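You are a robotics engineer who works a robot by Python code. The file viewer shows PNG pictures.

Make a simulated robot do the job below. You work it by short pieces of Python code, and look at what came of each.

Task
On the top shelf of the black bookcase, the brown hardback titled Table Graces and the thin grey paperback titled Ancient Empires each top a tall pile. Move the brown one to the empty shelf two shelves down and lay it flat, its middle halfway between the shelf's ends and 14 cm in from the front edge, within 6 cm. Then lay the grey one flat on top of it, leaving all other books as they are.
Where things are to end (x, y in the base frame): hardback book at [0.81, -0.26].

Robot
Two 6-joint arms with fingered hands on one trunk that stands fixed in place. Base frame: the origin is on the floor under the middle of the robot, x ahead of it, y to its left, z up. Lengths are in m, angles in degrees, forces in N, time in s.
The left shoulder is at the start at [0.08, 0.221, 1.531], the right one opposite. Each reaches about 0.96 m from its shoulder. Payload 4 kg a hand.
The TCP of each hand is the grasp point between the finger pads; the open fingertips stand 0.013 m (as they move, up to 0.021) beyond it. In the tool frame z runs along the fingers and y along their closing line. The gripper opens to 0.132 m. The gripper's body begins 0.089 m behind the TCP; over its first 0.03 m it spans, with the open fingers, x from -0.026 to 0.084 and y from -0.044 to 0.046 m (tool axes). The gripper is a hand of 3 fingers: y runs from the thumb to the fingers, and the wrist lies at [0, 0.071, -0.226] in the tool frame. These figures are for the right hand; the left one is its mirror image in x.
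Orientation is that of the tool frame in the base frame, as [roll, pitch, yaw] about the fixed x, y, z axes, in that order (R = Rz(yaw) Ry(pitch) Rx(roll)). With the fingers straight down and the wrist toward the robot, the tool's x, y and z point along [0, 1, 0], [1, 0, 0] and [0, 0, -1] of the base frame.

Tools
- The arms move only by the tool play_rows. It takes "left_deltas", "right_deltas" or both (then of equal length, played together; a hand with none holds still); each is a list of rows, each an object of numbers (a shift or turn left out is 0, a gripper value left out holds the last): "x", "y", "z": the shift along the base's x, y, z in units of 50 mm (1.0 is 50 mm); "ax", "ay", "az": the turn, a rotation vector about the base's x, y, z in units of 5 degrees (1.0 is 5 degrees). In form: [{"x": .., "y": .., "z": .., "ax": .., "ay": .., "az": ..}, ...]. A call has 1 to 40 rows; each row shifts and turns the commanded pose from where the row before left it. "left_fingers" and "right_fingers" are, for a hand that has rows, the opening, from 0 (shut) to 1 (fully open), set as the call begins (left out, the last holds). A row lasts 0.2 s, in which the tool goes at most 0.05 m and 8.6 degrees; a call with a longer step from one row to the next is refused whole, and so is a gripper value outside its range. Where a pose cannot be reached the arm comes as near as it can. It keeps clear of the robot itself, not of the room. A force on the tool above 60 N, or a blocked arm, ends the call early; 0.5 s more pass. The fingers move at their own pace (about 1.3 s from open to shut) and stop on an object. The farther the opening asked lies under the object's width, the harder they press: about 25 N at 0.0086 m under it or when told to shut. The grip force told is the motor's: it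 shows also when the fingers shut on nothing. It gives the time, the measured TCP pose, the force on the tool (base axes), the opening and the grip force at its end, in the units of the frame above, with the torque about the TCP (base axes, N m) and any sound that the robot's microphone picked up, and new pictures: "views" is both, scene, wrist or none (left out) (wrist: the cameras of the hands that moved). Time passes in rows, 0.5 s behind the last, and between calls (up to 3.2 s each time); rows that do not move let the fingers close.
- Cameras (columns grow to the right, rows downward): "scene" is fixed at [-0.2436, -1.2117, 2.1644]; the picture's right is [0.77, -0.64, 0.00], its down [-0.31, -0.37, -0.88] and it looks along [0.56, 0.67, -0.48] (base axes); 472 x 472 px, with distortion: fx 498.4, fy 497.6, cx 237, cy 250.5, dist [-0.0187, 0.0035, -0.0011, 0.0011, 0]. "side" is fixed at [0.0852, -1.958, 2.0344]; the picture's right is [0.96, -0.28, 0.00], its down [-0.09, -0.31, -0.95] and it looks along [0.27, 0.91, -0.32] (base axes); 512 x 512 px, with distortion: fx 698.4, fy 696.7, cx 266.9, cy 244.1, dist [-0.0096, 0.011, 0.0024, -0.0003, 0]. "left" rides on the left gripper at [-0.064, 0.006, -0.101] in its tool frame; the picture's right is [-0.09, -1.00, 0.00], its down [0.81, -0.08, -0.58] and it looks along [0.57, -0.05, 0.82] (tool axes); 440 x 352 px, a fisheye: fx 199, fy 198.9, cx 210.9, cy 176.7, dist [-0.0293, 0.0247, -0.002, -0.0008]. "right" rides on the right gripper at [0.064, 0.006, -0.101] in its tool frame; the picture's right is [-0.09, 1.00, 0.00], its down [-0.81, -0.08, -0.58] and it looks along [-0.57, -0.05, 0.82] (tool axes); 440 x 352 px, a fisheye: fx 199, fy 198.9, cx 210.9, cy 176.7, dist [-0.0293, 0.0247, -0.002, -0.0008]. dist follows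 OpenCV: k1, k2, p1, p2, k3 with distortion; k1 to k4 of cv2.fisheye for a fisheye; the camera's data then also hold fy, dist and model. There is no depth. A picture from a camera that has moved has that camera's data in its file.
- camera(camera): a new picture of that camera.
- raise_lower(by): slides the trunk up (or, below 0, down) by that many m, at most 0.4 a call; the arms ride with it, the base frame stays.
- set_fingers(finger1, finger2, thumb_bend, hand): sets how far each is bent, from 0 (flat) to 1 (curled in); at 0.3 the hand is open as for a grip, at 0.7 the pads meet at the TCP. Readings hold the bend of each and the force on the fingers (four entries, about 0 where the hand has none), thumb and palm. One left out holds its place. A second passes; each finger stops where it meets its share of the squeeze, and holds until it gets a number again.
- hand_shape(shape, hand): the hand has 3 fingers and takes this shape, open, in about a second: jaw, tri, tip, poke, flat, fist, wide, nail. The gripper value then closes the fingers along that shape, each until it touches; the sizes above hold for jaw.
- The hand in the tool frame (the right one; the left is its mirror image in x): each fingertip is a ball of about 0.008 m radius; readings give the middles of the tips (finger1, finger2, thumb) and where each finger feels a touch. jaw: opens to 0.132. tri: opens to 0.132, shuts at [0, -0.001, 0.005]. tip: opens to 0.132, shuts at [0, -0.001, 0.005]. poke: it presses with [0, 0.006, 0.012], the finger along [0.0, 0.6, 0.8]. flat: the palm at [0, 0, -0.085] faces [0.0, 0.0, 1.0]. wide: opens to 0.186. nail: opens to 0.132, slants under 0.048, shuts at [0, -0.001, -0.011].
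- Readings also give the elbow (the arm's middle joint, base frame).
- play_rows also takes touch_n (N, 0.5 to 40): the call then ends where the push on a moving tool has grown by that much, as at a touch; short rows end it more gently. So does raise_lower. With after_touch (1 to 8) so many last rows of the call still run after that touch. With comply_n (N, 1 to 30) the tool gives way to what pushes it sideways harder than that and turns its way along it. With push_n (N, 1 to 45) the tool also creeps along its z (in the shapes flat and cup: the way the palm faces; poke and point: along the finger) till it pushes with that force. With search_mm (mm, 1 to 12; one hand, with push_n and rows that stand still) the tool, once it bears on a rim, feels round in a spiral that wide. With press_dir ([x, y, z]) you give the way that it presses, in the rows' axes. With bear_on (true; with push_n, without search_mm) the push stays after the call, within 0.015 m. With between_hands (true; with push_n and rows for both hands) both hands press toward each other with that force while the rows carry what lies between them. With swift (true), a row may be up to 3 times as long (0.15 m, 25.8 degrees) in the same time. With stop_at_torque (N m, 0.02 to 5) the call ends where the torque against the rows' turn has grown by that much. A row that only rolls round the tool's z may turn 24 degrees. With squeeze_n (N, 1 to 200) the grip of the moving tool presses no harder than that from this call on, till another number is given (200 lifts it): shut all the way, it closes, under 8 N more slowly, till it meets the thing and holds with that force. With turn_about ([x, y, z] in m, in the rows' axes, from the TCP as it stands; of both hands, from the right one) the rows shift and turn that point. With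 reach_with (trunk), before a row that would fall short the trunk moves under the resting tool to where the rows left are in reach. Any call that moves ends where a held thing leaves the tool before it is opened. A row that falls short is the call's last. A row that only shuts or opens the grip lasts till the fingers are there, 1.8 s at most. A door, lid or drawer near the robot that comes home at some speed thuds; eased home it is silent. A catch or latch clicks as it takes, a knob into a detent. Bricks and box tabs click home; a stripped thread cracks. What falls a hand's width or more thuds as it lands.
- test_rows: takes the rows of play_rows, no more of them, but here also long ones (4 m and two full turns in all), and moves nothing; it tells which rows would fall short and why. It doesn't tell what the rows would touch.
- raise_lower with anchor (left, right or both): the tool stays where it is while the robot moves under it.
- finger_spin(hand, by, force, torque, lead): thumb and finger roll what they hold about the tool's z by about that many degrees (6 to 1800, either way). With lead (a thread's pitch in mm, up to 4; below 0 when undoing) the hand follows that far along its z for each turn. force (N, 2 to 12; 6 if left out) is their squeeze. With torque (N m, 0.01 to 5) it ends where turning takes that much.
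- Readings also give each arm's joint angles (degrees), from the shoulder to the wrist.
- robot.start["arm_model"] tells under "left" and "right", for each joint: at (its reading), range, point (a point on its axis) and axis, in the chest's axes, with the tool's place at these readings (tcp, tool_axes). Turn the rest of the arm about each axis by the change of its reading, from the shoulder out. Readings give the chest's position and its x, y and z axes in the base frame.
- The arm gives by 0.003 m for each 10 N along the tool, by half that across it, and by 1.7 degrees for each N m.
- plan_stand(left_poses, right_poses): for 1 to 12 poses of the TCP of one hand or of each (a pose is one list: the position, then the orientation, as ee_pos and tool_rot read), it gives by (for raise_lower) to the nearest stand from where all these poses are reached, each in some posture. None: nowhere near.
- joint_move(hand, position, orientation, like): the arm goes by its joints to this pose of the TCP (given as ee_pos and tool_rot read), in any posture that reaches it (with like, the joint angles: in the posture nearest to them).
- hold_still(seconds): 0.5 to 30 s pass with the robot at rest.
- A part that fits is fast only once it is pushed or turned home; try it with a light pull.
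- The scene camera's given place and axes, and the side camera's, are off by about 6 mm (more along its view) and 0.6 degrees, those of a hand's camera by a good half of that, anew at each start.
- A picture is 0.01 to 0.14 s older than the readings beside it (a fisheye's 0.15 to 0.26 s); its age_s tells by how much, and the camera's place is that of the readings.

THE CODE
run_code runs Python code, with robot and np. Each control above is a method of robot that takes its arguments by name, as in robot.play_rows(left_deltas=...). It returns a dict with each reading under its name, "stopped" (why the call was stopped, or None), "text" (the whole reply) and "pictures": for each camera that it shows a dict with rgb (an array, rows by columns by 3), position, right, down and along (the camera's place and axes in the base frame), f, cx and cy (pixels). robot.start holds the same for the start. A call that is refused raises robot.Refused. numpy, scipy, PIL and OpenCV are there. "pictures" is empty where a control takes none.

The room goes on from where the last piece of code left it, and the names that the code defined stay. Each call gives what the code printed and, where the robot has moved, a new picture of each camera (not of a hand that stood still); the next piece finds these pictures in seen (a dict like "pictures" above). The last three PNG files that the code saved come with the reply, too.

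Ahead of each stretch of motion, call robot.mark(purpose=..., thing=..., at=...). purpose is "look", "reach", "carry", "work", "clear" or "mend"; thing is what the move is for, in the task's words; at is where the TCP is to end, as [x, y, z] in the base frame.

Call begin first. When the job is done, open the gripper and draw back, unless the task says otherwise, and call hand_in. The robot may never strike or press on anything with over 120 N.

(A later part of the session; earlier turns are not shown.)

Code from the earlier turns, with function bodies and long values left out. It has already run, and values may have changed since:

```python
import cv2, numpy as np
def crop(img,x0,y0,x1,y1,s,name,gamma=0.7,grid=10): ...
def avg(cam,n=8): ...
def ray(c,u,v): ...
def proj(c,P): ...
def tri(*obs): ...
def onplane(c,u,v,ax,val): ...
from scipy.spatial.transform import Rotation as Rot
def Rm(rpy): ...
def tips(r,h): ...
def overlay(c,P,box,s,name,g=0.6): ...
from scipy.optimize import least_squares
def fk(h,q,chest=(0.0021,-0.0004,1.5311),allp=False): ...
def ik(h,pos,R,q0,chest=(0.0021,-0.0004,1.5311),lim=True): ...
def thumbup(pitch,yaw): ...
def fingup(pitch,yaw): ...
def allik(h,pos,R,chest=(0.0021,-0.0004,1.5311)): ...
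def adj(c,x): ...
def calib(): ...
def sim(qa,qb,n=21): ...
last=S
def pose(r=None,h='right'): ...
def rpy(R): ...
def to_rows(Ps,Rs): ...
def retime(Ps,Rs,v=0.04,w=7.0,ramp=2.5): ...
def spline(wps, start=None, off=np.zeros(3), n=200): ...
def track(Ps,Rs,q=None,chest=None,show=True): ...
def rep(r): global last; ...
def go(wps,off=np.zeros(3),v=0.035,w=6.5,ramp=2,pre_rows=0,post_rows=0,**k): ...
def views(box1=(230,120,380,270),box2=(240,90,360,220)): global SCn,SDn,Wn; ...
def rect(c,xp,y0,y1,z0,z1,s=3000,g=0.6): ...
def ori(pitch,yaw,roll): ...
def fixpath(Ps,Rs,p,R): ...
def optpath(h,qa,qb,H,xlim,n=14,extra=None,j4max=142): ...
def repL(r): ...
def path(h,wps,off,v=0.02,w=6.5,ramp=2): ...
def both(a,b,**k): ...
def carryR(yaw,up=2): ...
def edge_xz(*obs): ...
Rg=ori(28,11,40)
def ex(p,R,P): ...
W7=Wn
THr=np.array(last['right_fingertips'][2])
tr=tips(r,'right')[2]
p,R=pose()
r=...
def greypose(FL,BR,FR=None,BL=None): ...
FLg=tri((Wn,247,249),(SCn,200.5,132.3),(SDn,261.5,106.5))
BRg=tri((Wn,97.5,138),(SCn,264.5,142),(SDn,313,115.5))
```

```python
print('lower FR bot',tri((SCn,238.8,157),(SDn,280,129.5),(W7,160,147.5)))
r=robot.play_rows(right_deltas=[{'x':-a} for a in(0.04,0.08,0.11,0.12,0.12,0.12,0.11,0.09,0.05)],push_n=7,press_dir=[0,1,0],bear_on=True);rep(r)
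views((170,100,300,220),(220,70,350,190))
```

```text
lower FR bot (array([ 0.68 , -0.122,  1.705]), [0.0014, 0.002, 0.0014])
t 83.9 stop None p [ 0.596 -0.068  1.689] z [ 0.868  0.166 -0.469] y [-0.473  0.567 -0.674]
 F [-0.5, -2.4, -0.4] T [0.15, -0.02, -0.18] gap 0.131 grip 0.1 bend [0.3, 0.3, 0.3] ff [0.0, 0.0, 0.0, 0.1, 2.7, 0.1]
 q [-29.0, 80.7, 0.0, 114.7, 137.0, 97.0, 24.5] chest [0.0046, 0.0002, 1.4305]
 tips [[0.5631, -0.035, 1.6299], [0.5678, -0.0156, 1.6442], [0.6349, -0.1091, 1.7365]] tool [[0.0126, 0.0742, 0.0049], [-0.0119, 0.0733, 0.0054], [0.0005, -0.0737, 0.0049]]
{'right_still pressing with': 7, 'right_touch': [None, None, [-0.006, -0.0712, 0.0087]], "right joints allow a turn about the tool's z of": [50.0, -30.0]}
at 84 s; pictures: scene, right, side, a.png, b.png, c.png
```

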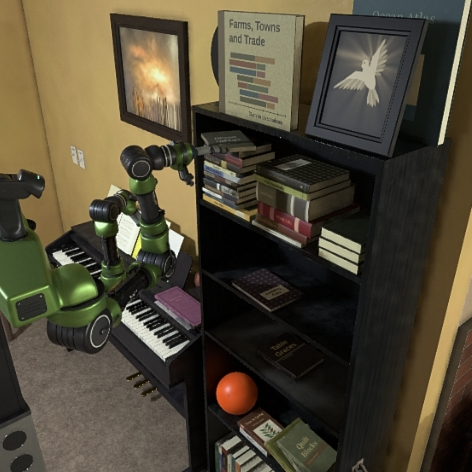

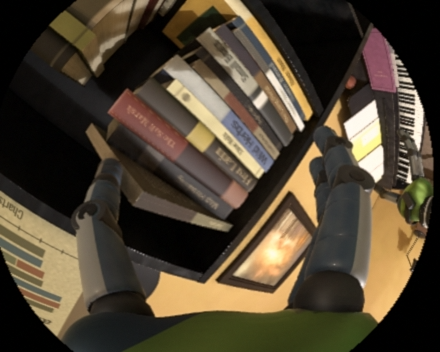

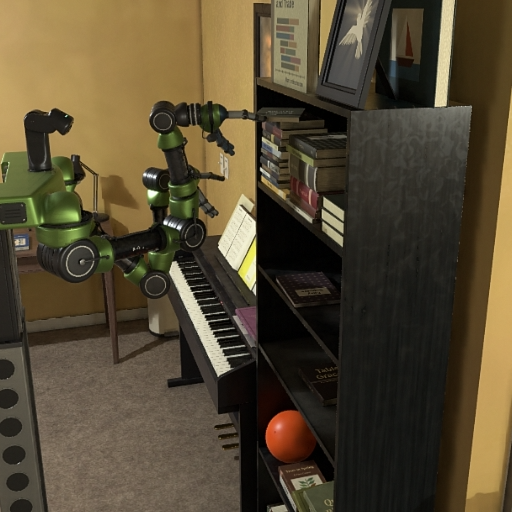

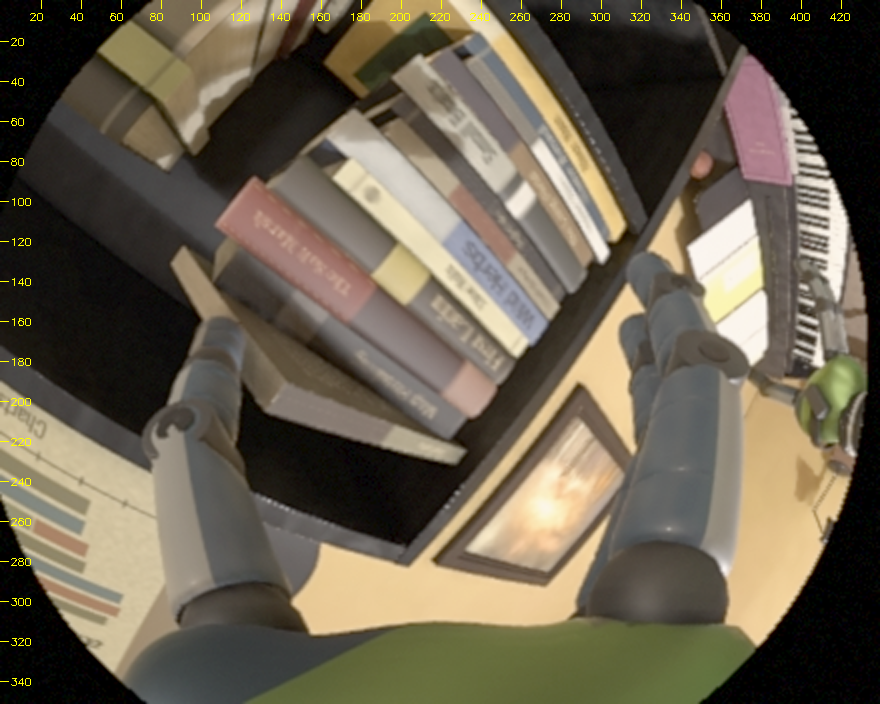

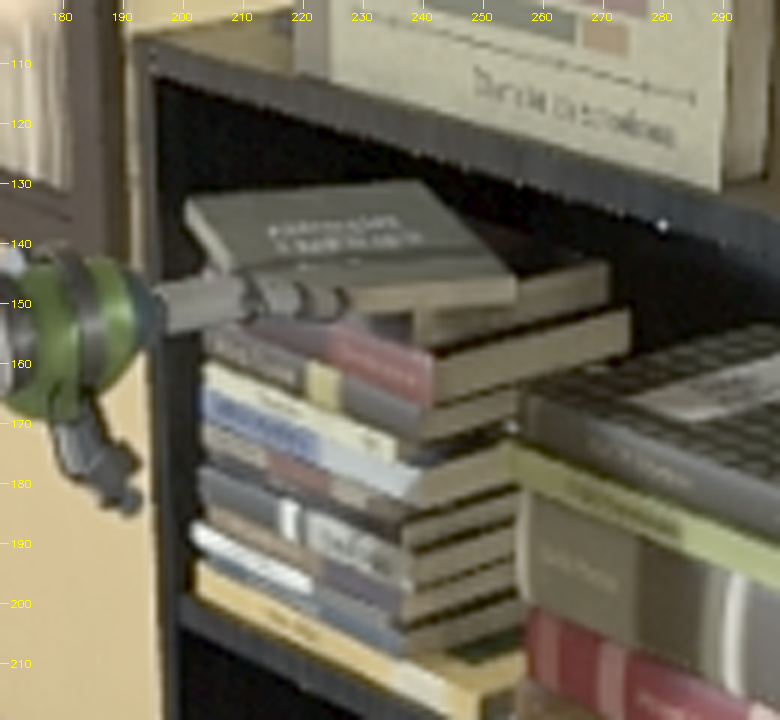

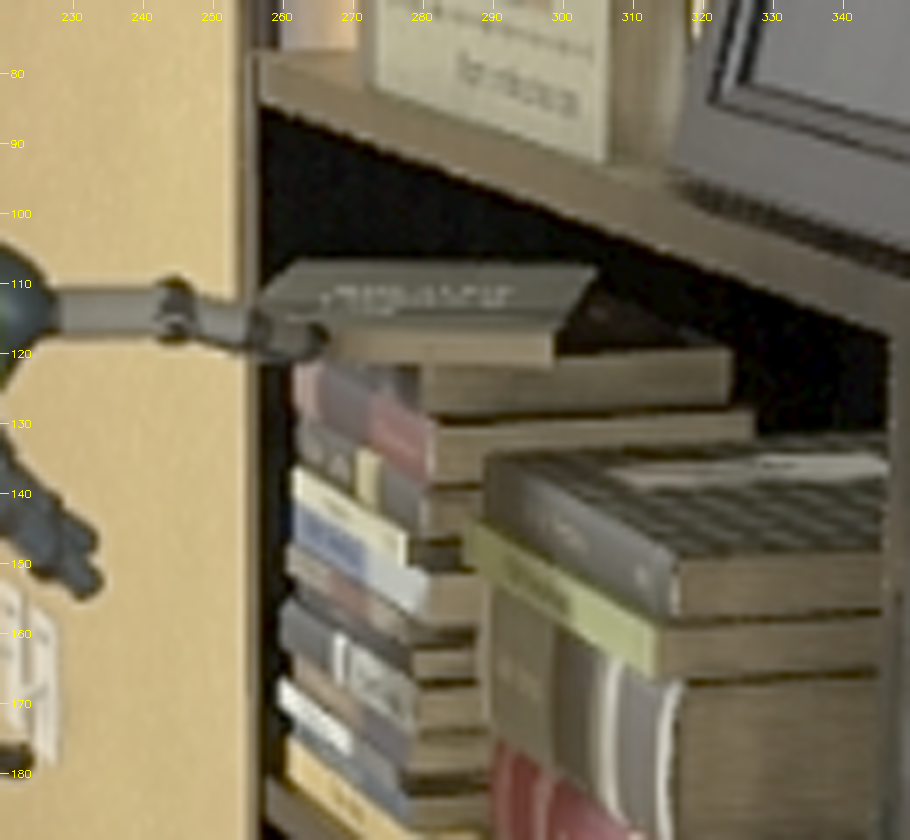

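```python
FLg=tri((Wn,229,231),(SCn,200.3,132.3),(SDn,261.5,106.5));BRg=tri((Wn,85,131),(SCn,255.5,145.7),(SDn,298.7,117));BLg=tri((SCn,239.7,129.3),(SDn,305.3,107.5));print(FLg,BRg,BLg)
greypose(FLg[0],BRg[0])
print('FR',onplane(Wn,134.5,207.5,2,1.739),onplane(Wn,143,190,2,1.7255), 'lower front',tri((Wn,106.5,140),(W7,147,163.5)))
```

```text
(array([0.688, 0.083, 1.736]), [0.0024, 0.0033, 0.0028]) (array([ 0.727, -0.144,  1.737]), [0.0006, 0.0016, 0.0016]) (array([0.802, 0.015, 1.74 ]), [0.0003, 0.0003])
diag 0.2306 yaw -25.5 COM [ 0.707 -0.031]
FR [ 0.612 -0.085  1.739] [ 0.612 -0.087  1.726] lower front (array([ 0.689, -0.119,  1.726]), [0.0009, 0.0009])
at 84 s; pictures: none, as the robot has not moved
```

```python
Rq=thumbup(0,-35);p,R=pose();ch=tuple(last['chest position'])
wps=[(p+[-0.004,-0.010,0.002],R),(p+[-0.012,-0.008,0.022],ori(23,4,33)),([0.590,-0.045,1.727],ori(10,-16,15)),([0.608,-0.010,1.732],Rq)]
Ps,Rs=retime(*spline(wps),v=0.012,w=6,ramp=2)
G=np.array([[0.687,0.080],[0.610,-0.087],[0.727,-0.144],[0.803,0.020]])
def dbook(P):
    c=G.mean(0);u=np.array([0.903,-0.43]);v=np.array([0.43,0.903]);d=P[:2]-c
    return np.linalg.norm(np.maximum([abs(d@u)-0.0655,abs(d@v)-0.0935,abs(P[2]-1.732)-0.007],0))
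DIG=np.array([[0,-.075,.004],[0,-.072,-.02],[0,-.065,-.055],[0,-.04,-.09],[.012,.074,.005],[-.012,.074,.005],[.064,.006,-.089],[0,0,-.085]])
q=np.array(last['right_joint angles'])
for p_,R_ in zip(Ps,Rs):
    q,e=ik('right',p_,R_,q,ch);print(p_,q.round(0),round(e,2),np.array([dbook(x) for x in p_+DIG@R_.T]))
rows=to_rows(Ps,Rs);print(robot.test_rows(right_deltas=rows)['text'])
```

```text
[ 0.596 -0.068  1.689] [-29.  81.   0. 114. 137.  97.  25.] 0.0 [0.007 0.02  0.043 0.075 0.114 0.106 0.115 0.086]
[ 0.595 -0.07   1.69 ] [-28.  81.   0. 115. 138.  97.  25.] 0.0 [0.01  0.023 0.045 0.077 0.113 0.105 0.117 0.086]
[ 0.592 -0.078  1.692] [-27.  81.   0. 115. 138.  98.  24.] 0.0 [0.018 0.031 0.053 0.082 0.112 0.104 0.122 0.089]
[ 0.587 -0.077  1.702] [-29.  81.   0. 116. 136.  95.  22.] 0.0 [0.024 0.038 0.062 0.092 0.106 0.1   0.125 0.097]
[ 0.584 -0.076  1.711] [-32.  80.   0. 116. 132.  90.  19.] 0.0 [0.035 0.047 0.071 0.1   0.1   0.094 0.126 0.102]
[ 0.584 -0.072  1.717] [-34.  79.   0. 116. 129.  83.  16.] 0.0 [0.041 0.052 0.076 0.104 0.095 0.09  0.125 0.105]
[ 0.585 -0.066  1.721] [-37.  77.   0. 115. 125.  77.  15.] 0.0 [0.047 0.056 0.081 0.108 0.091 0.087 0.124 0.108]
[ 0.587 -0.058  1.724] [-39.  75.   0. 114. 121.  71.  14.] 0.0 [0.052 0.062 0.086 0.113 0.088 0.084 0.122 0.111]
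[ 0.589 -0.05   1.726] [-41.  73.   0. 112. 116.  65.  13.] 0.0 [0.058 0.068 0.092 0.118 0.086 0.082 0.122 0.115]
[ 0.591 -0.042  1.728] [-42.  72.   0. 110. 111.  61.  13.] 0.0 [0.063 0.074 0.097 0.123 0.084 0.08  0.123 0.118]
[ 0.594 -0.034  1.729] [-43.  71.   0. 107. 106.  57.  14.] 0.0 [0.067 0.078 0.102 0.126 0.081 0.078 0.125 0.12 ]
[ 0.598 -0.026  1.731] [-44.  71.   0. 104. 100.  54.  14.] 0.0 [0.07  0.081 0.104 0.128 0.078 0.076 0.127 0.12 ]
[ 0.603 -0.018  1.732] [-45.  70.   0. 100.  95.  51.  16.] 0.0 [0.073 0.083 0.105 0.128 0.076 0.074 0.129 0.119]
[ 0.607 -0.012  1.732] [-45.  70.   0.  98.  90.  50.  17.] 0.0 [0.074 0.084 0.105 0.127 0.074 0.072 0.131 0.118]
[ 0.608 -0.01   1.732] [-45.  70.   0.  97.  89.  49.  18.] 0.0 [0.074 0.084 0.105 0.127 0.074 0.072 0.132 0.117]
every row is in reach
right fingertips at the last pose, as now bent (base frame): [[0.605, -0.021, 1.657], [0.618, -0.001, 1.656], [0.613, -0.011, 1.803]]
at 84 s; pictures: scene, side
```

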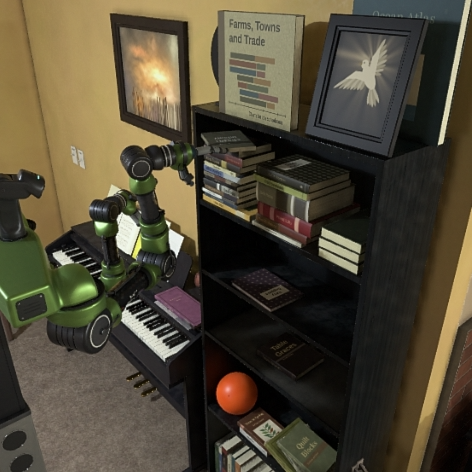

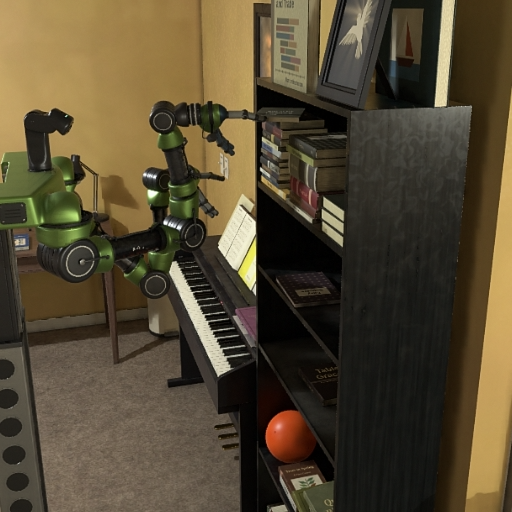

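```python
wps=wps[:2]+[([0.590,-0.052,1.727],ori(10,-16,15)),([0.610,-0.028,1.732],Rq)]
robot.mark(purpose='reach',thing='grey paperback Ancient Empires',at=[0.654,-0.035,1.732])
r=go(wps,v=0.012,w=6)
views((170,100,300,220),(220,70,350,190))
```

```text
t 87.8 stop None p [ 0.609 -0.026  1.731] z [ 0.82  -0.572 -0.003] y [-0.004  0.001 -1.   ]
 F [0.5, -0.4, -0.8] T [0.01, -0.01, 0.0] gap 0.1319 grip 0.1 bend [0.3, 0.3, 0.21] ff [0.0, 0.0, 0.0, 0.0, 0.0, 0.1]
 q [-43.5, 69.4, 0.0, 99.3, 91.9, 48.8, 14.8] chest [0.0031, 0.0015, 1.4311]
 tips [[0.6057, -0.0389, 1.6567], [0.6202, -0.0191, 1.6576], [0.6143, -0.0289, 1.8065]] tool [[0.0126, 0.0742, 0.0049], [-0.0119, 0.0733, 0.0054], [-0.0003, -0.0756, 0.0057]]
{"right joints allow a turn about the tool's z of": [110.0, -130.0]}
at 88 s; pictures: scene, right, side, a.png, b.png, c.png
```

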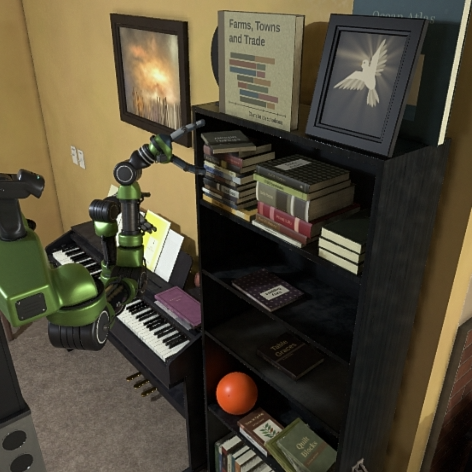

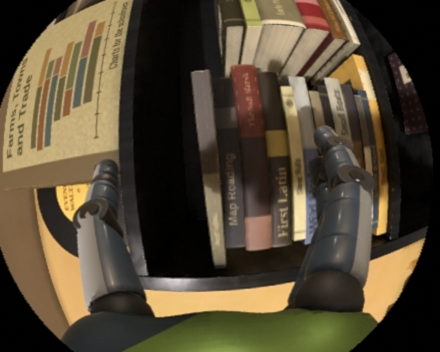

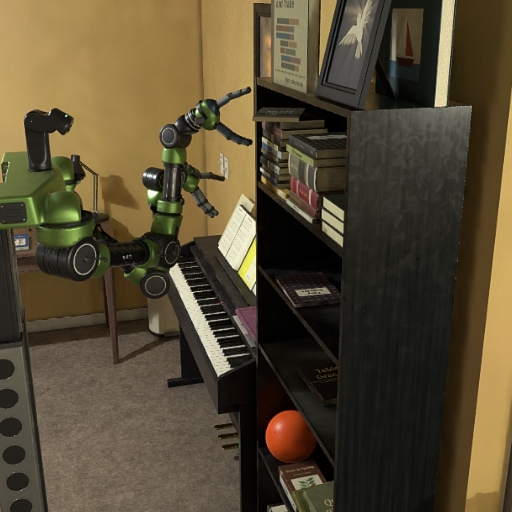

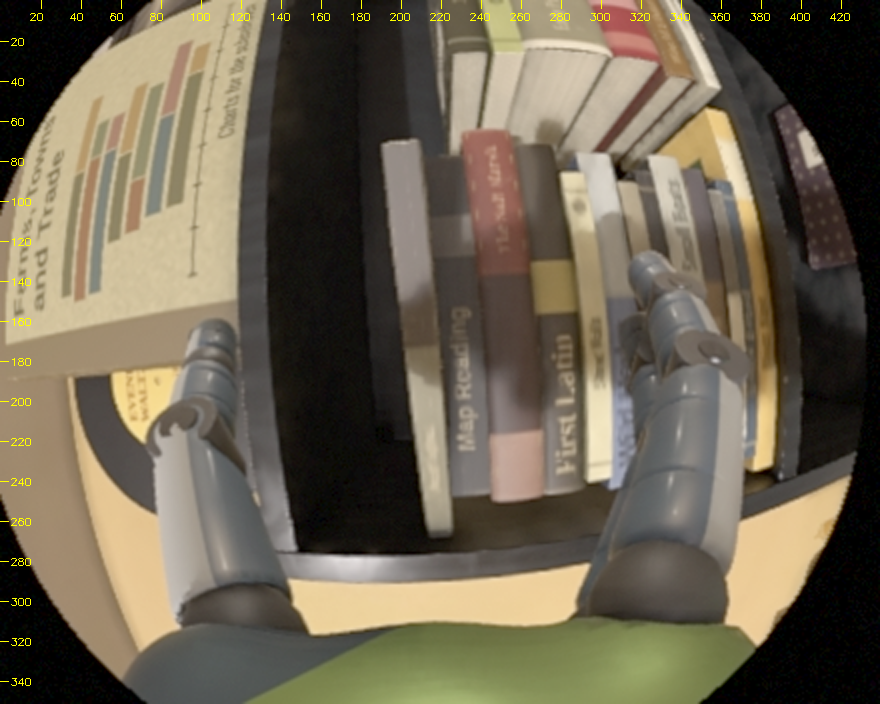

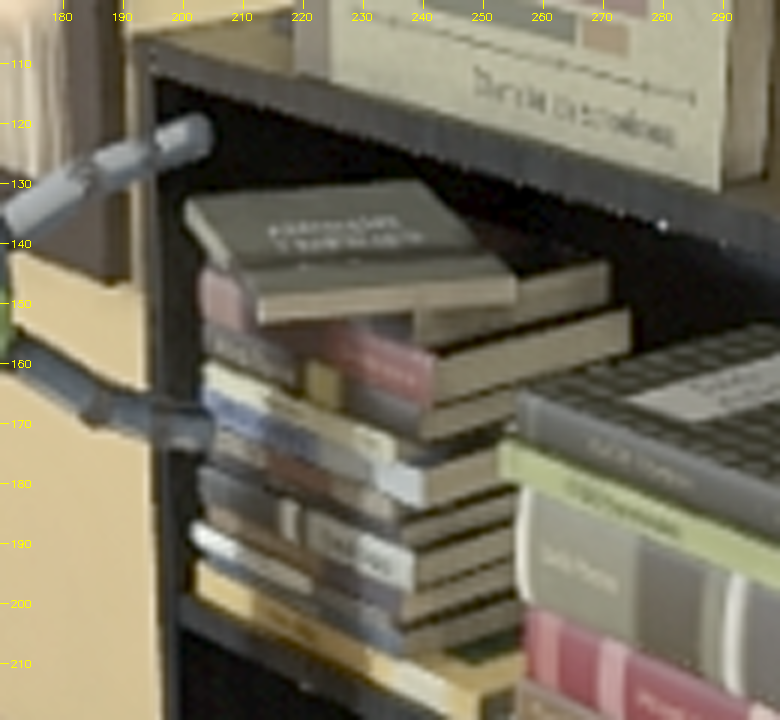

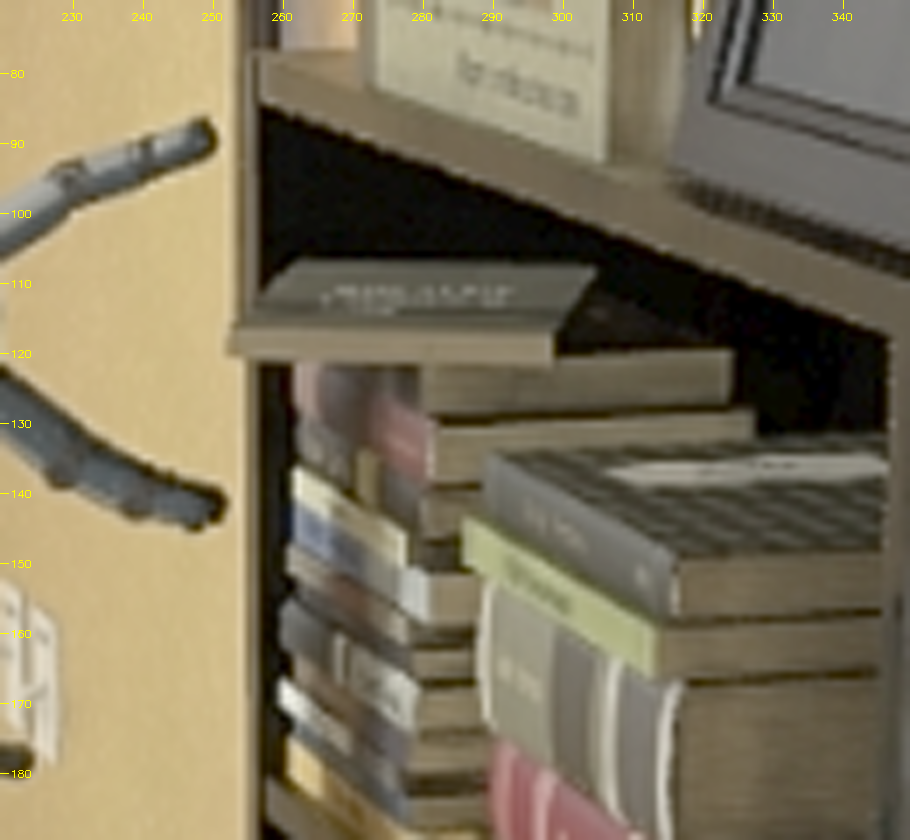

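```python
print('grey FR',tri((Wn,190.5,70),(SCn,212.5,149),(SDn,252.3,116)),'red FR',tri((Wn,230.5,64.5),(W7,149.5,138)),'Map FR bot',tri((Wn,231,77),(W7,160,147.5)))
r=go([([0.653,-0.036,1.7325],Rq)],v=0.010,right_fingers=0.3)
if not r['stopped'] and max(r['right_finger forces'])<1:
    r=robot.play_rows(right_deltas=[{'x':0.}],right_fingers=0.0);rep(r)
    pG2,RG2=pose()
    if 0.007<r['right_finger_gap']<0.017:
        robot.mark(purpose='carry',thing='grey paperback Ancient Empires',at=[0.715,-0.285,0.985])
        r=go([(pG2+[-0.003,-0.006,0.017],Rot.from_rotvec(np.radians(3)*RG2[:,0]).as_matrix()@RG2)],v=0.006)
views((170,100,300,220),(220,70,350,190))
```

```text
grey FR (array([ 0.608, -0.092,  1.739]), [0.0011, 0.0014, 0.0007]) red FR (array([ 0.676, -0.136,  1.705]), [0.0001, 0.0001]) Map FR bot (array([ 0.679, -0.122,  1.706]), [0.0001, 0.0001])
t 89.8 stop None p [ 0.655 -0.036  1.732] z [ 0.82  -0.572 -0.005] y [-0.005  0.002 -1.   ]
 F [0.4, 0.3, 0.4] T [0.03, 0.02, -0.02] gap 0.0386 grip 0.2 bend [0.58, 0.58, 0.58] ff [0.0, 0.0, 0.1, 0.1, 0.1, 0.1]
 q [-39.1, 71.0, 0.0, 93.5, 92.5, 47.7, 20.4] chest [0.0033, 0.0014, 1.4311]
 tips [[0.6517, -0.0493, 1.7041], [0.6659, -0.0294, 1.7035], [0.6581, -0.0385, 1.7618]] tool [[0.0126, 0.028, 0.0054], [-0.0118, 0.0285, 0.0057], [0.0002, -0.0297, 0.0042]]
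{"right joints allow a turn about the tool's z of": [110.0, -140.0]}
t 91.8 stop None p [ 0.655 -0.036  1.732] z [ 0.82  -0.572 -0.007] y [-0.007  0.003 -1.   ]
 F [0.3, -0.9, 0.0] T [0.03, 0.03, -0.02] gap 0.0089 grip 24.8 bend [0.69, 0.69, 0.66] ff [12.0, 12.0, 0.0, 0.0, 24.8, 0.0]
 q [-39.1, 71.0, 0.0, 93.5, 92.5, 47.7, 20.3] chest [0.0035, 0.0011, 1.4312]
 tips [[0.6508, -0.0488, 1.7227], [0.6655, -0.0288, 1.7216], [0.6576, -0.0382, 1.7461]] tool [[0.0124, 0.0095, 0.0039], [-0.0124, 0.0105, 0.0045], [-0.0001, -0.0139, 0.0032]]
{'left_mean force': [-0.05, -0.12, 0.14], 'right_mean force': [0.01, -0.13, 0.14], 'right_touch': [[0.0116, 0.0051, 0.0049], [-0.0105, 0.0055, 0.0047], [-0.0006, -0.007, 0.003]], "right joints allow a turn about the tool's z of": [110.0, -140.0]}
t 93.4 stop None p [ 0.651 -0.043  1.748] z [ 0.818 -0.573  0.054] y [ 0.042 -0.034 -0.999]
 F [0.1, 0.4, -2.1] T [0.0, 0.09, -0.01] gap 0.0099 grip 25.6 bend [0.69, 0.68, 0.66] ff [11.2, 13.9, 0.0, 0.0, 23.3, 0.1]
 q [-38.3, 71.1, 0.0, 94.4, 92.6, 44.3, 20.0] chest [0.0036, 0.0012, 1.4311]
 tips [[0.648, -0.0554, 1.7392], [0.6627, -0.0355, 1.7367], [0.6532, -0.0439, 1.7598]] tool [[0.0124, 0.0095, 0.0039], [-0.0123, 0.0119, 0.0044], [0.0001, -0.0113, 0.0027]]
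{'right_touch': [[0.011, 0.005, 0.0047], [-0.0119, 0.0075, 0.0046], [-0.0009, -0.0067, 0.0032]], "right joints allow a turn about the tool's z of": [120.0, -140.0]}
at 93 s; pictures: scene, right, side, a.png, b.png, c.png
```

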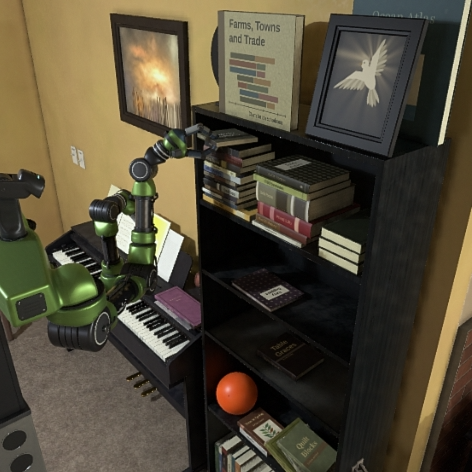

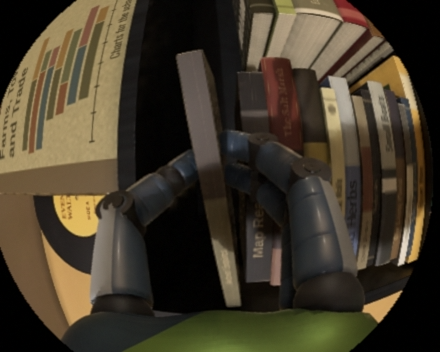

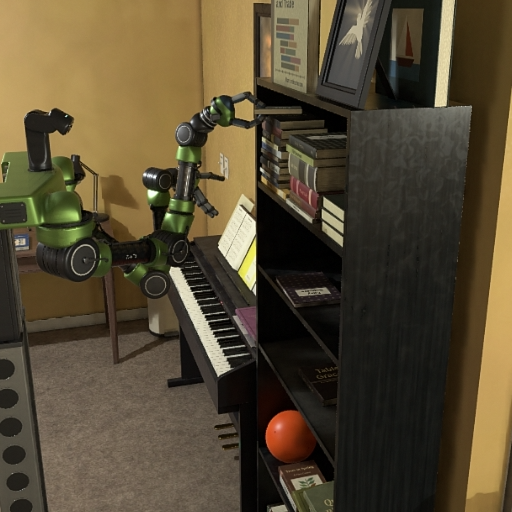

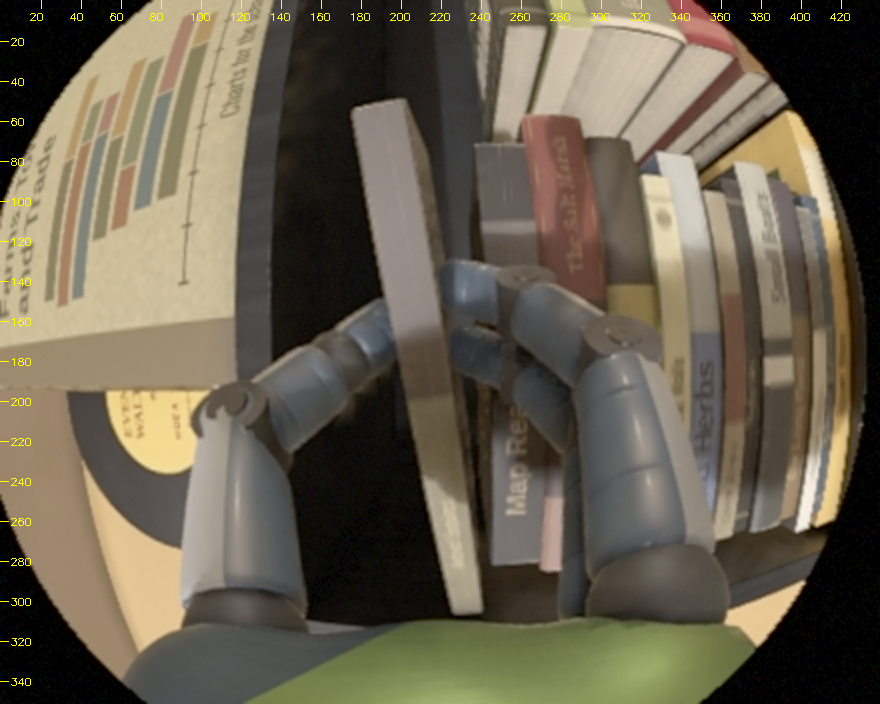

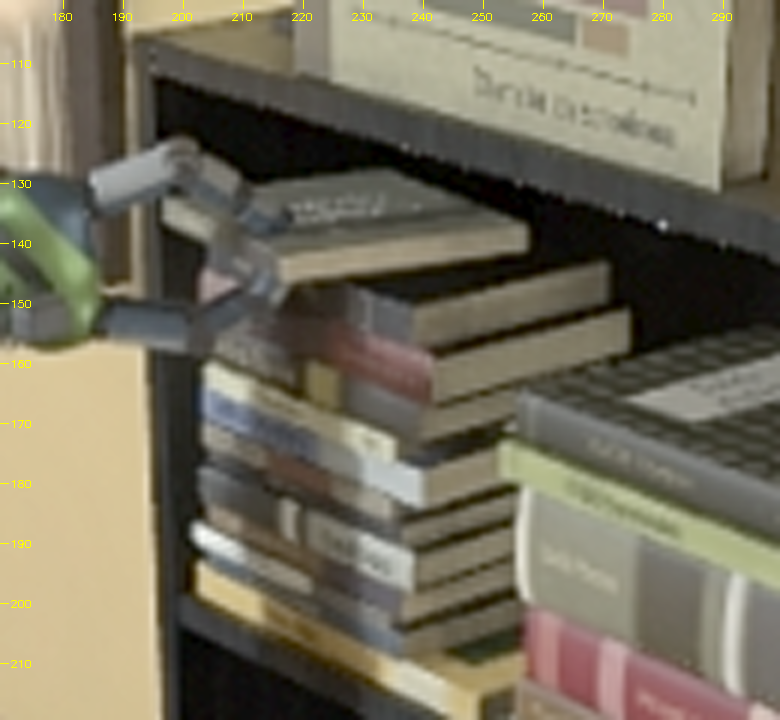

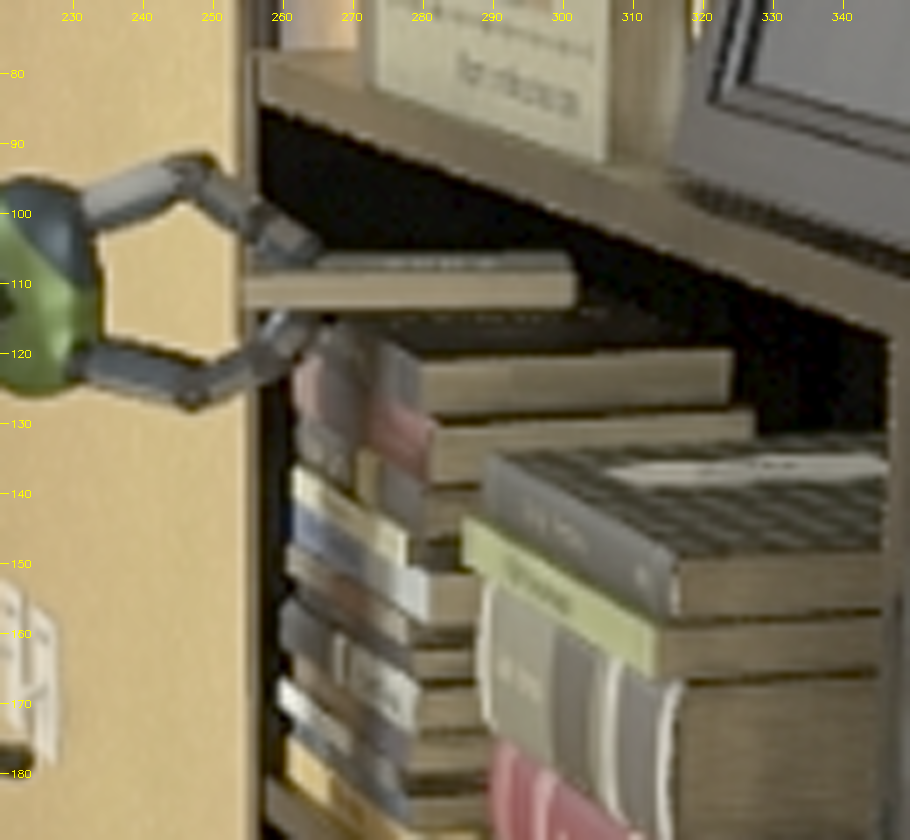

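```python
FRh=tri((Wn,175.5,53),(SCn,216,142));FLh=tri((Wn,225.5,306),(SCn,196.7,132.5));BRh=tri((SCn,257.7,136.7),(SDn,302,108));BLh=tri((SCn,235,127.3),(SDn,300.5,105.7))
print(FRh,FLh,BRh,BLh)
# fit a rigid box top to all corner observations
model=np.array([[-.0655,-.0935,0],[-.0655,.0935,0],[.0655,-.0935,0],[.0655,.0935,0]])
obs=[(0,Wn,(175.5,53)),(0,SCn,(216,142)),(1,Wn,(225.5,306)),(1,SCn,(196.7,132.5)),(2,SCn,(257.7,136.7)),(2,SDn,(302,108)),(3,SCn,(235,127.3)),(3,SDn,(300.5,105.7))]
def fitbox(obs,x0):
    def f(x):
        P=model@Rm(x[3:]).T+x[:3];return np.concatenate([(proj(c,P[i])[0]-uv)/(2.5 if c['model']=='fisheye' else 0.6) for i,c,uv in obs])
    s=least_squares(f,x0,x_scale=[.01]*3+[3]*3);print('fit',s.x,'res',s.fun.round(1));return s.x
x=fitbox(obs,[0.70,-0.035,1.75,0,0,-22])
p,R=pose();Rb=Rm(x[3:]);Pt=model@Rb.T+x[:3];print(Pt)
GB=(np.vstack([Pt,Pt-0.0135*Rb[:,2]])-p)@R;Rrel=R.T@Rb;cG=GB.mean(0);print('COM in tool',cG,'TCP in book',(p-x[:3])@Rb)
```

```text
(array([ 0.615, -0.1  ,  1.759]), [0.0011, 0.0011]) (array([0.667, 0.068, 1.742]), [0.0008, 0.0008]) (array([ 0.734, -0.147,  1.763]), [0.0005, 0.0005]) (array([0.791, 0.027, 1.745]), [0.0007, 0.0007])
fit [  0.705  -0.033   1.751  -5.706  -0.78  -18.547] res [ 0.3 -1.2 -0.7 -0.6  1.   1.  -0.3 -1.  -0.5 -0.6  1.   0.4 -0.6  0.1  1.6  0.1]
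[[ 0.613 -0.1    1.76 ]
 [ 0.673  0.076  1.741]
 [ 0.737 -0.142  1.762]
 [ 0.797  0.035  1.743]]
COM in tool [-0.038  0.006  0.038] TCP in book [-0.048 -0.026 -0.005]
at 93 s; pictures: none, as the robot has not moved
```

```python
def handR(yaw,pitch): return Rm([0,pitch,yaw])@Rrel.T
ch=tuple(last['chest position']);p0,R0=pose()
F2=np.array(last['right_fingertips'][1])
yawp=-3
Rend=handR(yawp,12)
cend=np.array([0.7595,-0.260,0])
pend=cend-Rend@cG;pend[2]=0;pend[2]=0.9755+0.012-(pend+GB@Rend.T)[:,2].min()
print('end',pend,'finger2',pend+Rend@F2,(pend+GB@Rend.T))
wps=[(p0+[-0.03,-0.012,0.008],handR(-17,0)),([0.56,-0.075,1.755],handR(-11,0)),([0.522,-0.088,1.72],handR(-7,0)),([0.518,-0.095,1.60],handR(-6,0)),([0.518,-0.10,1.46],handR(-6,0)),([0.520,-0.16,1.32],handR(-6,0)),([0.528,-0.235,1.18],handR(-6,1)),([0.59,-0.275,1.075],handR(-5,6)),([0.68,-0.284,1.035],handR(-3.5,11)),(pend,Rend)]
Ps,Rs=retime(*spline(wps),v=0.033,ramp=4)
q=np.array(last['right_joint angles'])
for p,R in zip(Ps,Rs):
    q,e=ik('right',p,R,q,ch);B=p+GB@R.T;print(p,q.round(0),round(e,2),'book xmax %.3f ymax %.3f zmin %.3f'%(B[:,0].max(),B[:,1].max(),B[:,2].min()))
rows=to_rows(Ps,Rs);t=robot.test_rows(right_deltas=rows)['text'];print(len(rows),t)
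for a in(20,28,36): print(a,ik('right',np.array([0.715,-0.285,0.985]),handR(yawp,a),q,ch))
```

```text
end [ 0.712 -0.284  1.019] finger2 [ 0.718 -0.272  1.007] [[ 0.692 -0.35   1.028]
 [ 0.702 -0.163  1.028]
 [ 0.82  -0.357  1.001]
 [ 0.83  -0.17   1.001]
 [ 0.689 -0.35   1.015]
 [ 0.699 -0.163  1.015]
 [ 0.817 -0.357  0.988]
 [ 0.827 -0.17   0.988]]
[ 0.651 -0.043  1.748] [-38.  71.   0.  94.  92.  44.  21.] 0.0 book xmax 0.797 ymax 0.076 zmin 1.728
[ 0.648 -0.044  1.75 ] [-38.  71.   0.  94.  92.  45.  21.] 0.0 book xmax 0.794 ymax 0.075 zmin 1.731
[ 0.639 -0.048  1.753] [-39.  72.   0.  95.  93.  47.  21.] 0.0 book xmax 0.783 ymax 0.071 zmin 1.739
[ 0.62  -0.055  1.756] [-40.  72.   0.  99.  95.  48.  19.] 0.0 book xmax 0.763 ymax 0.064 zmin 1.748
[ 0.594 -0.064  1.756] [-41.  71.   0. 106. 101.  49.  11.] 0.0 book xmax 0.733 ymax 0.056 zmin 1.748
[ 0.563 -0.074  1.755] [-42.  70.   0. 113. 109.  50.   3.] 0.0 book xmax 0.698 ymax 0.047 zmin 1.747
[ 0.536 -0.083  1.742] [-43.  68.   0. 121. 114.  53.  -4.] 0.0 book xmax 0.666 ymax 0.038 zmin 1.734
[ 0.522 -0.089  1.715] [-44.  64.   0. 127. 116.  54.  -6.] 0.0 book xmax 0.648 ymax 0.032 zmin 1.707
[ 0.52  -0.091  1.683] [-43.  58.   0. 131. 116.  53.  -4.] 0.0 book xmax 0.645 ymax 0.030 zmin 1.675
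[ 0.519 -0.093  1.651] [-43.  53.   0. 134. 115.  52.  -1.] 0.0 book xmax 0.644 ymax 0.028 zmin 1.643
[ 0.518 -0.094  1.619] [-43.  47.   0. 136. 112.  51.   3.] 0.0 book xmax 0.643 ymax 0.027 zmin 1.611
[ 0.518 -0.096  1.587] [-43.  41.   0. 138. 109.  49.   8.] 0.0 book xmax 0.643 ymax 0.025 zmin 1.579
[ 0.518 -0.096  1.555] [-43.  35.   0. 140. 106.  48.  14.] 0.0 book xmax 0.643 ymax 0.024 zmin 1.547
[ 0.518 -0.097  1.523] [-43.  29.   0. 140. 101.  47.  21.] 0.0 book xmax 0.643 ymax 0.023 zmin 1.515
[ 0.518 -0.098  1.491] [-43.  23.   0. 140.  96.  46.  29.] 0.0 book xmax 0.643 ymax 0.022 zmin 1.483
[ 0.518 -0.1    1.459] [-42.  17.   0. 140.  90.  45.  37.] 0.0 book xmax 0.643 ymax 0.021 zmin 1.450
[ 0.518 -0.106  1.428] [-42.  12.   0. 140.  85.  45.  45.] 0.0 book xmax 0.643 ymax 0.014 zmin 1.419
[ 0.518 -0.119  1.398] [-40.   6.   0. 140.  81.  45.  53.] 0.0 book xmax 0.643 ymax 0.002 zmin 1.389
[ 0.519 -0.133  1.37 ] [-37.   1.   0. 139.  77.  45.  62.] 0.0 book xmax 0.644 ymax -0.013 zmin 1.361
[ 0.52  -0.149  1.342] [-35.  -4.   0. 138.  73.  45.  70.] 0.0 book xmax 0.645 ymax -0.028 zmin 1.333
[ 0.52  -0.163  1.313] [-32.  -8.   0. 137.  68.  45.  79.] 0.0 book xmax 0.645 ymax -0.043 zmin 1.304
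[ 0.521 -0.178  1.285] [-30. -12.   0. 135.  64.  45.  87.] 0.0 book xmax 0.646 ymax -0.058 zmin 1.276
[ 0.522 -0.194  1.257] [-27. -15.   0. 132.  59.  45.  96.] 0.0 book xmax 0.647 ymax -0.073 zmin 1.248
[ 0.524 -0.21   1.229] [-23. -17.   0. 129.  55.  46. 104.] 0.0 book xmax 0.649 ymax -0.089 zmin 1.219
[ 0.526 -0.225  1.201] [-20. -19.   0. 126.  51.  46. 112.] 0.0 book xmax 0.651 ymax -0.104 zmin 1.191
[ 0.529 -0.239  1.172] [-17. -20.   0. 122.  47.  47. 119.] 0.0 book xmax 0.654 ymax -0.118 zmin 1.161
[ 0.539 -0.25   1.144] [-14. -19.   0. 118.  43.  47. 125.] 0.0 book xmax 0.664 ymax -0.130 zmin 1.131
[ 0.554 -0.261  1.117] [-11. -18.   0. 113.  41.  46. 130.] 0.0 book xmax 0.678 ymax -0.140 zmin 1.102
[ 0.572 -0.27   1.092] [ -8. -15.   0. 108.  38.  45. 135.] 0.0 book xmax 0.696 ymax -0.149 zmin 1.075
[ 0.595 -0.276  1.071] [ -6. -12.   0. 102.  37.  44. 138.] 0.0 book xmax 0.718 ymax -0.155 zmin 1.050
[ 0.624 -0.28   1.057] [ -5.  -8.   0.  97.  36.  42. 139.] 0.0 book xmax 0.745 ymax -0.160 zmin 1.032
[ 0.654 -0.283  1.046] [ -4.  -4.   0.  92.  35.  41. 141.] 0.0 book xmax 0.774 ymax -0.162 zmin 1.018
[ 0.68  -0.284  1.035] [ -3.   0.   0.  87.  34.  40. 142.] 0.0 book xmax 0.799 ymax -0.163 zmin 1.005
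[ 0.698 -0.284  1.027] [ -3.   3.   0.  83.  33.  41. 143.] 0.0 book xmax 0.816 ymax -0.163 zmin 0.995
[ 0.708 -0.284  1.021] [ -3.   5.   0.  80.  32.  41. 144.] 0.0 book xmax 0.826 ymax -0.163 zmin 0.989
[ 0.712 -0.284  1.019] [ -2.   5.   0.  79.  32.  41. 145.] 0.0 book xmax 0.830 ymax -0.163 zmin 0.988
35 every row is in reach
right fingertips at the last pose, as now bent (base frame): [[0.71, -0.295, 1.009], [0.718, -0.272, 1.007], [0.716, -0.285, 1.031]]
20 (array([ -2.291,   5.786,   0.   ,  78.177,  37.697,  35.089, 138.297]), np.float64(3.755849350847797e-11))
28 (array([ -2.257,   5.379,   0.   ,  83.976,  54.943,  25.688, 119.265]), np.float64(2.8185623531654145e-14))
36 (array([-2.17 ,  6.123,  0.   , 88.198, 84.141, 20.943, 88.409]), np.float64(3.2756307006716725e-11))
at 93 s; pictures: scene, side
```

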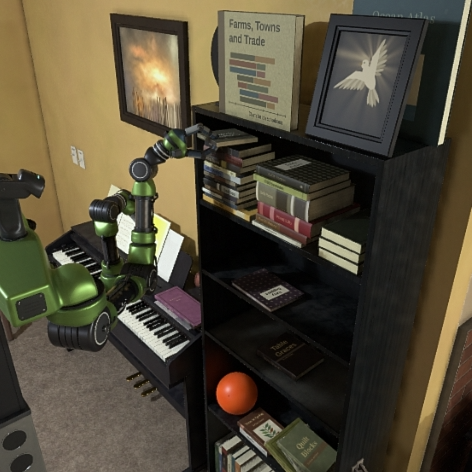

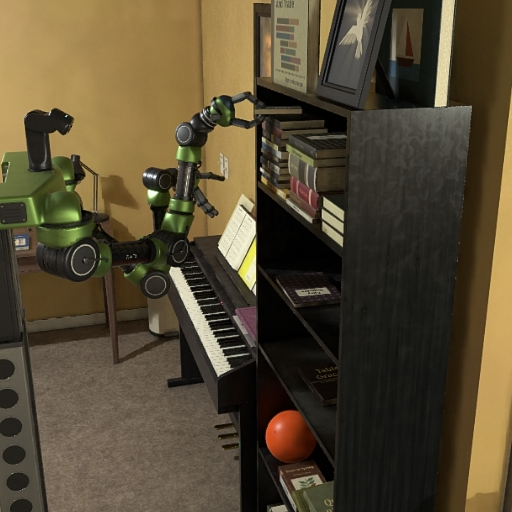

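```python
wps[1]=([0.552,-0.077,1.757],handR(-10,0));wps[2]=([0.519,-0.089,1.725],handR(-6.5,0))
wps[3]=([0.515,-0.095,1.60],handR(-5,0));wps[4]=([0.515,-0.10,1.46],handR(-5,0));wps[5]=([0.516,-0.16,1.32],handR(-5,0));wps[6]=([0.524,-0.235,1.18],handR(-5,1))
Ps,Rs=retime(*spline(wps),v=0.031,ramp=4)
rows=to_rows(Ps,Rs);t=robot.test_rows(right_deltas=rows)['text'];print(len(rows),t)
if len(rows)<=40 and 'every row is in reach' in t:
    r=robot.play_rows(right_deltas=rows);rep(r)
    views((210,300,350,420),(240,330,350,430))
```

```text
37 every row is in reach
right fingertips at the last pose, as now bent (base frame): [[0.71, -0.295, 1.009], [0.718, -0.273, 1.008], [0.716, -0.285, 1.031]]
t 102.1 stop None p [ 0.71  -0.283  1.02 ] z [ 0.921 -0.34  -0.189] y [-0.169  0.089 -0.982]
 F [-0.1, 0.4, -2.2] T [-0.03, 0.12, -0.02] gap 0.0099 grip 25.4 bend [0.7, 0.68, 0.66] ff [11.1, 14.4, 0.0, 0.0, 23.4, 0.0]
 q [-2.7, 5.1, 0.0, 80.0, 32.5, 41.2, 143.8] chest [0.0035, -0.0003, 1.4309]
 tips [[0.708, -0.295, 1.0096], [0.7171, -0.2735, 1.008], [0.715, -0.2849, 1.031]] tool [[0.0121, 0.0095, 0.0037], [-0.0112, 0.0114, 0.0051], [-0.0004, -0.0118, 0.0027]]
{'right_touch': [[0.0111, 0.0041, 0.0052], [-0.0123, 0.006, 0.0047], [-0.0006, -0.007, 0.0025]], "right joints allow a turn about the tool's z of": [110.0, -50.0]}
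at 102 s; pictures: scene, right, side, a.png, b.png, c.png
```

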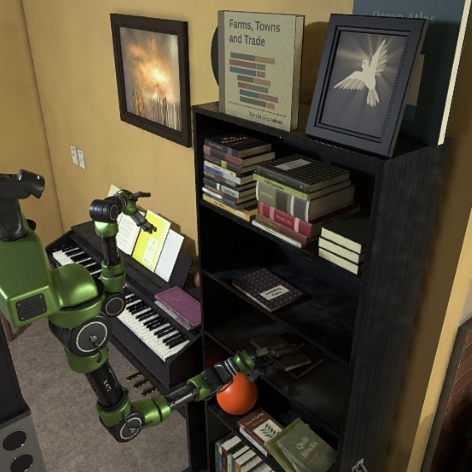

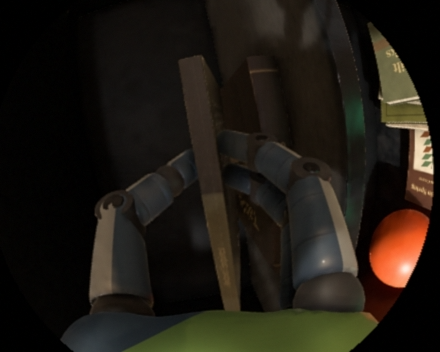

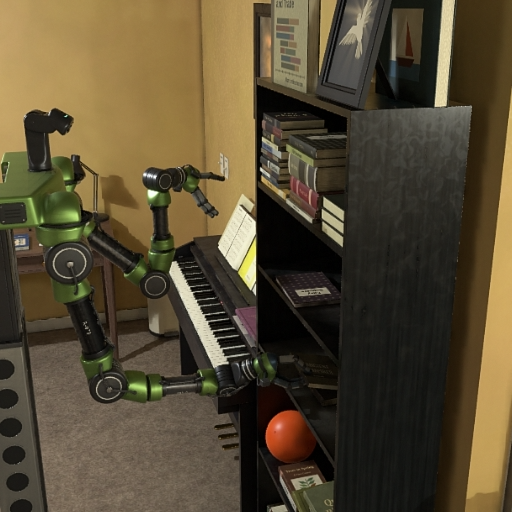

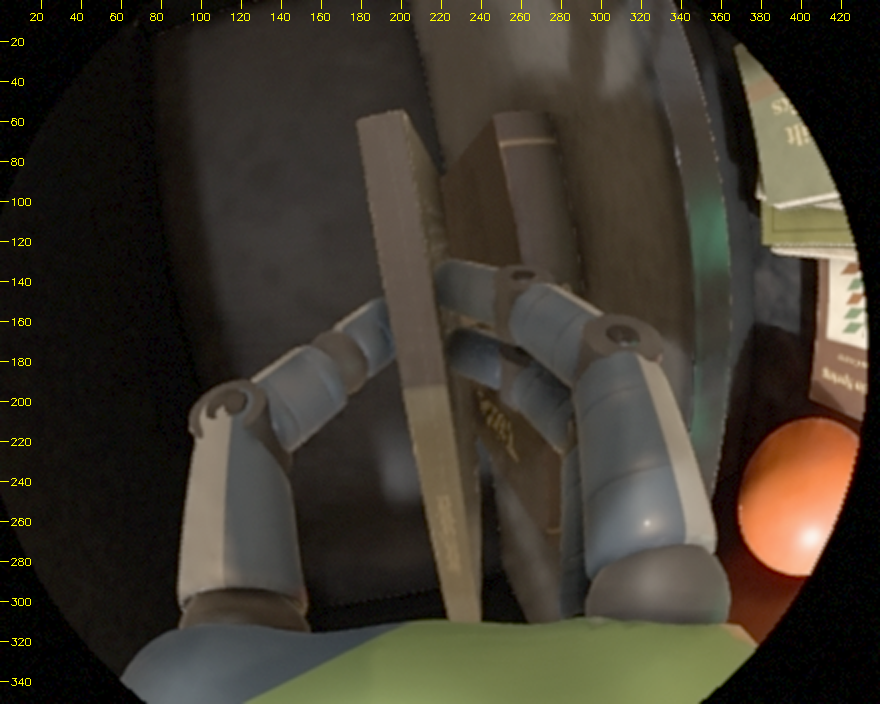

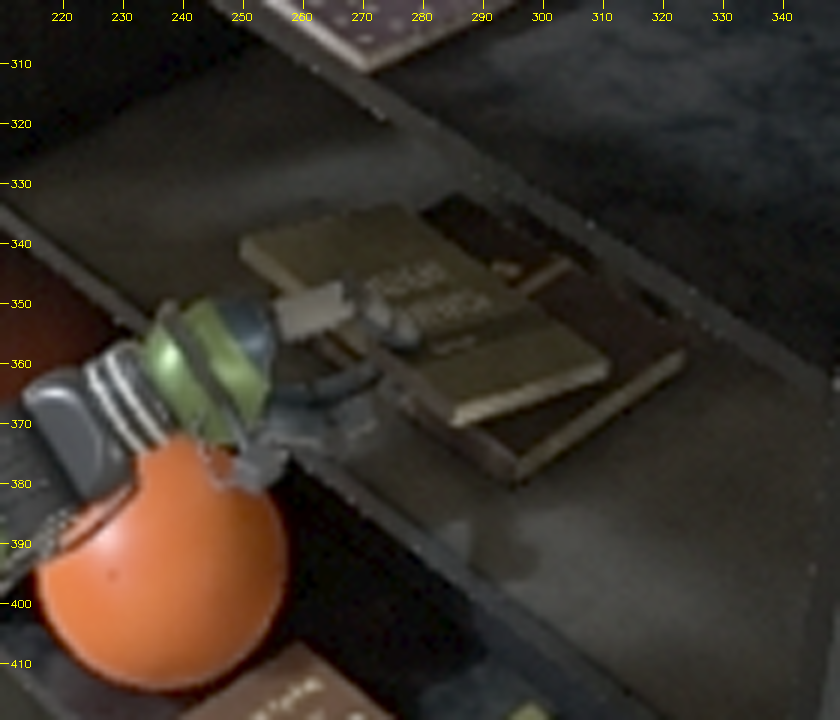

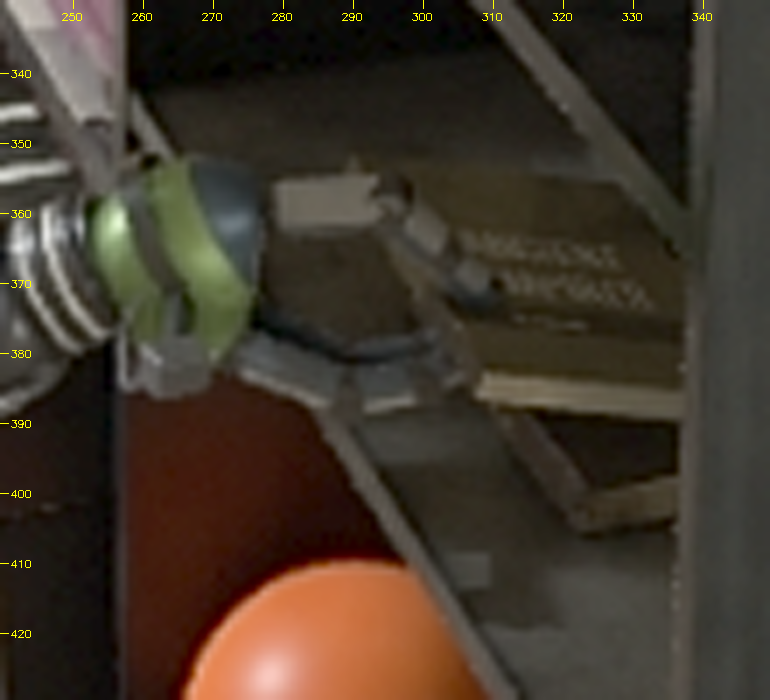

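```python
obs=[(0,Wn,(178,59)),(0,SCn,(285.3,367.5)),(0,SDn,(307.5,382.5)),(1,SCn,(249.5,338)),(1,SDn,(289.5,352)),(2,SCn,(311.3,359.7)),(3,SCn,(276,332.7))]
x=fitbox(obs,[0.76,-0.26,1.01,0,12,-3]);Rb=Rm(x[3:]);Pt=model@Rb.T+x[:3];print(Pt,Pt[:,2]-0.0135)
print('fingers in book frame',(tips(last,'right')-x[:3])@Rb)
print('brown FR top',tri((Wn,246,57),(SCn,295.5,376.5),(SDn,322.5,401)),'FL top',onplane(Wn,273.5,272,2,0.9755),'FR bot',tri((Wn,273,56),(SCn,295.5,380.3),(SDn,323,406)))
```

```text
fit [ 0.762 -0.255  1.015  0.96  14.101 -2.546] res [-0.7  0.5 -1.1  0.6  0.8  0.7  0.4  1.7  0.4 -1.1 -0.3 -0.1 -0.1 -0. ]
[[ 0.694 -0.345  1.029]
 [ 0.703 -0.158  1.032]
 [ 0.821 -0.351  0.997]
 [ 0.83  -0.164  1.   ]] [1.016 1.019 0.984 0.987]
fingers in book frame [[-0.05  -0.043 -0.017]
 [-0.041 -0.021 -0.017]
 [-0.048 -0.032  0.005]]
brown FR top (array([ 0.736, -0.358,  0.974]), [0.0019, 0.0011, 0.0027]) FL top [ 0.729 -0.164  0.976] FR bot (array([ 0.738, -0.357,  0.954]), [0.002, 0.0021, 0.001])
at 102 s; pictures: none, as the robot has not moved
```

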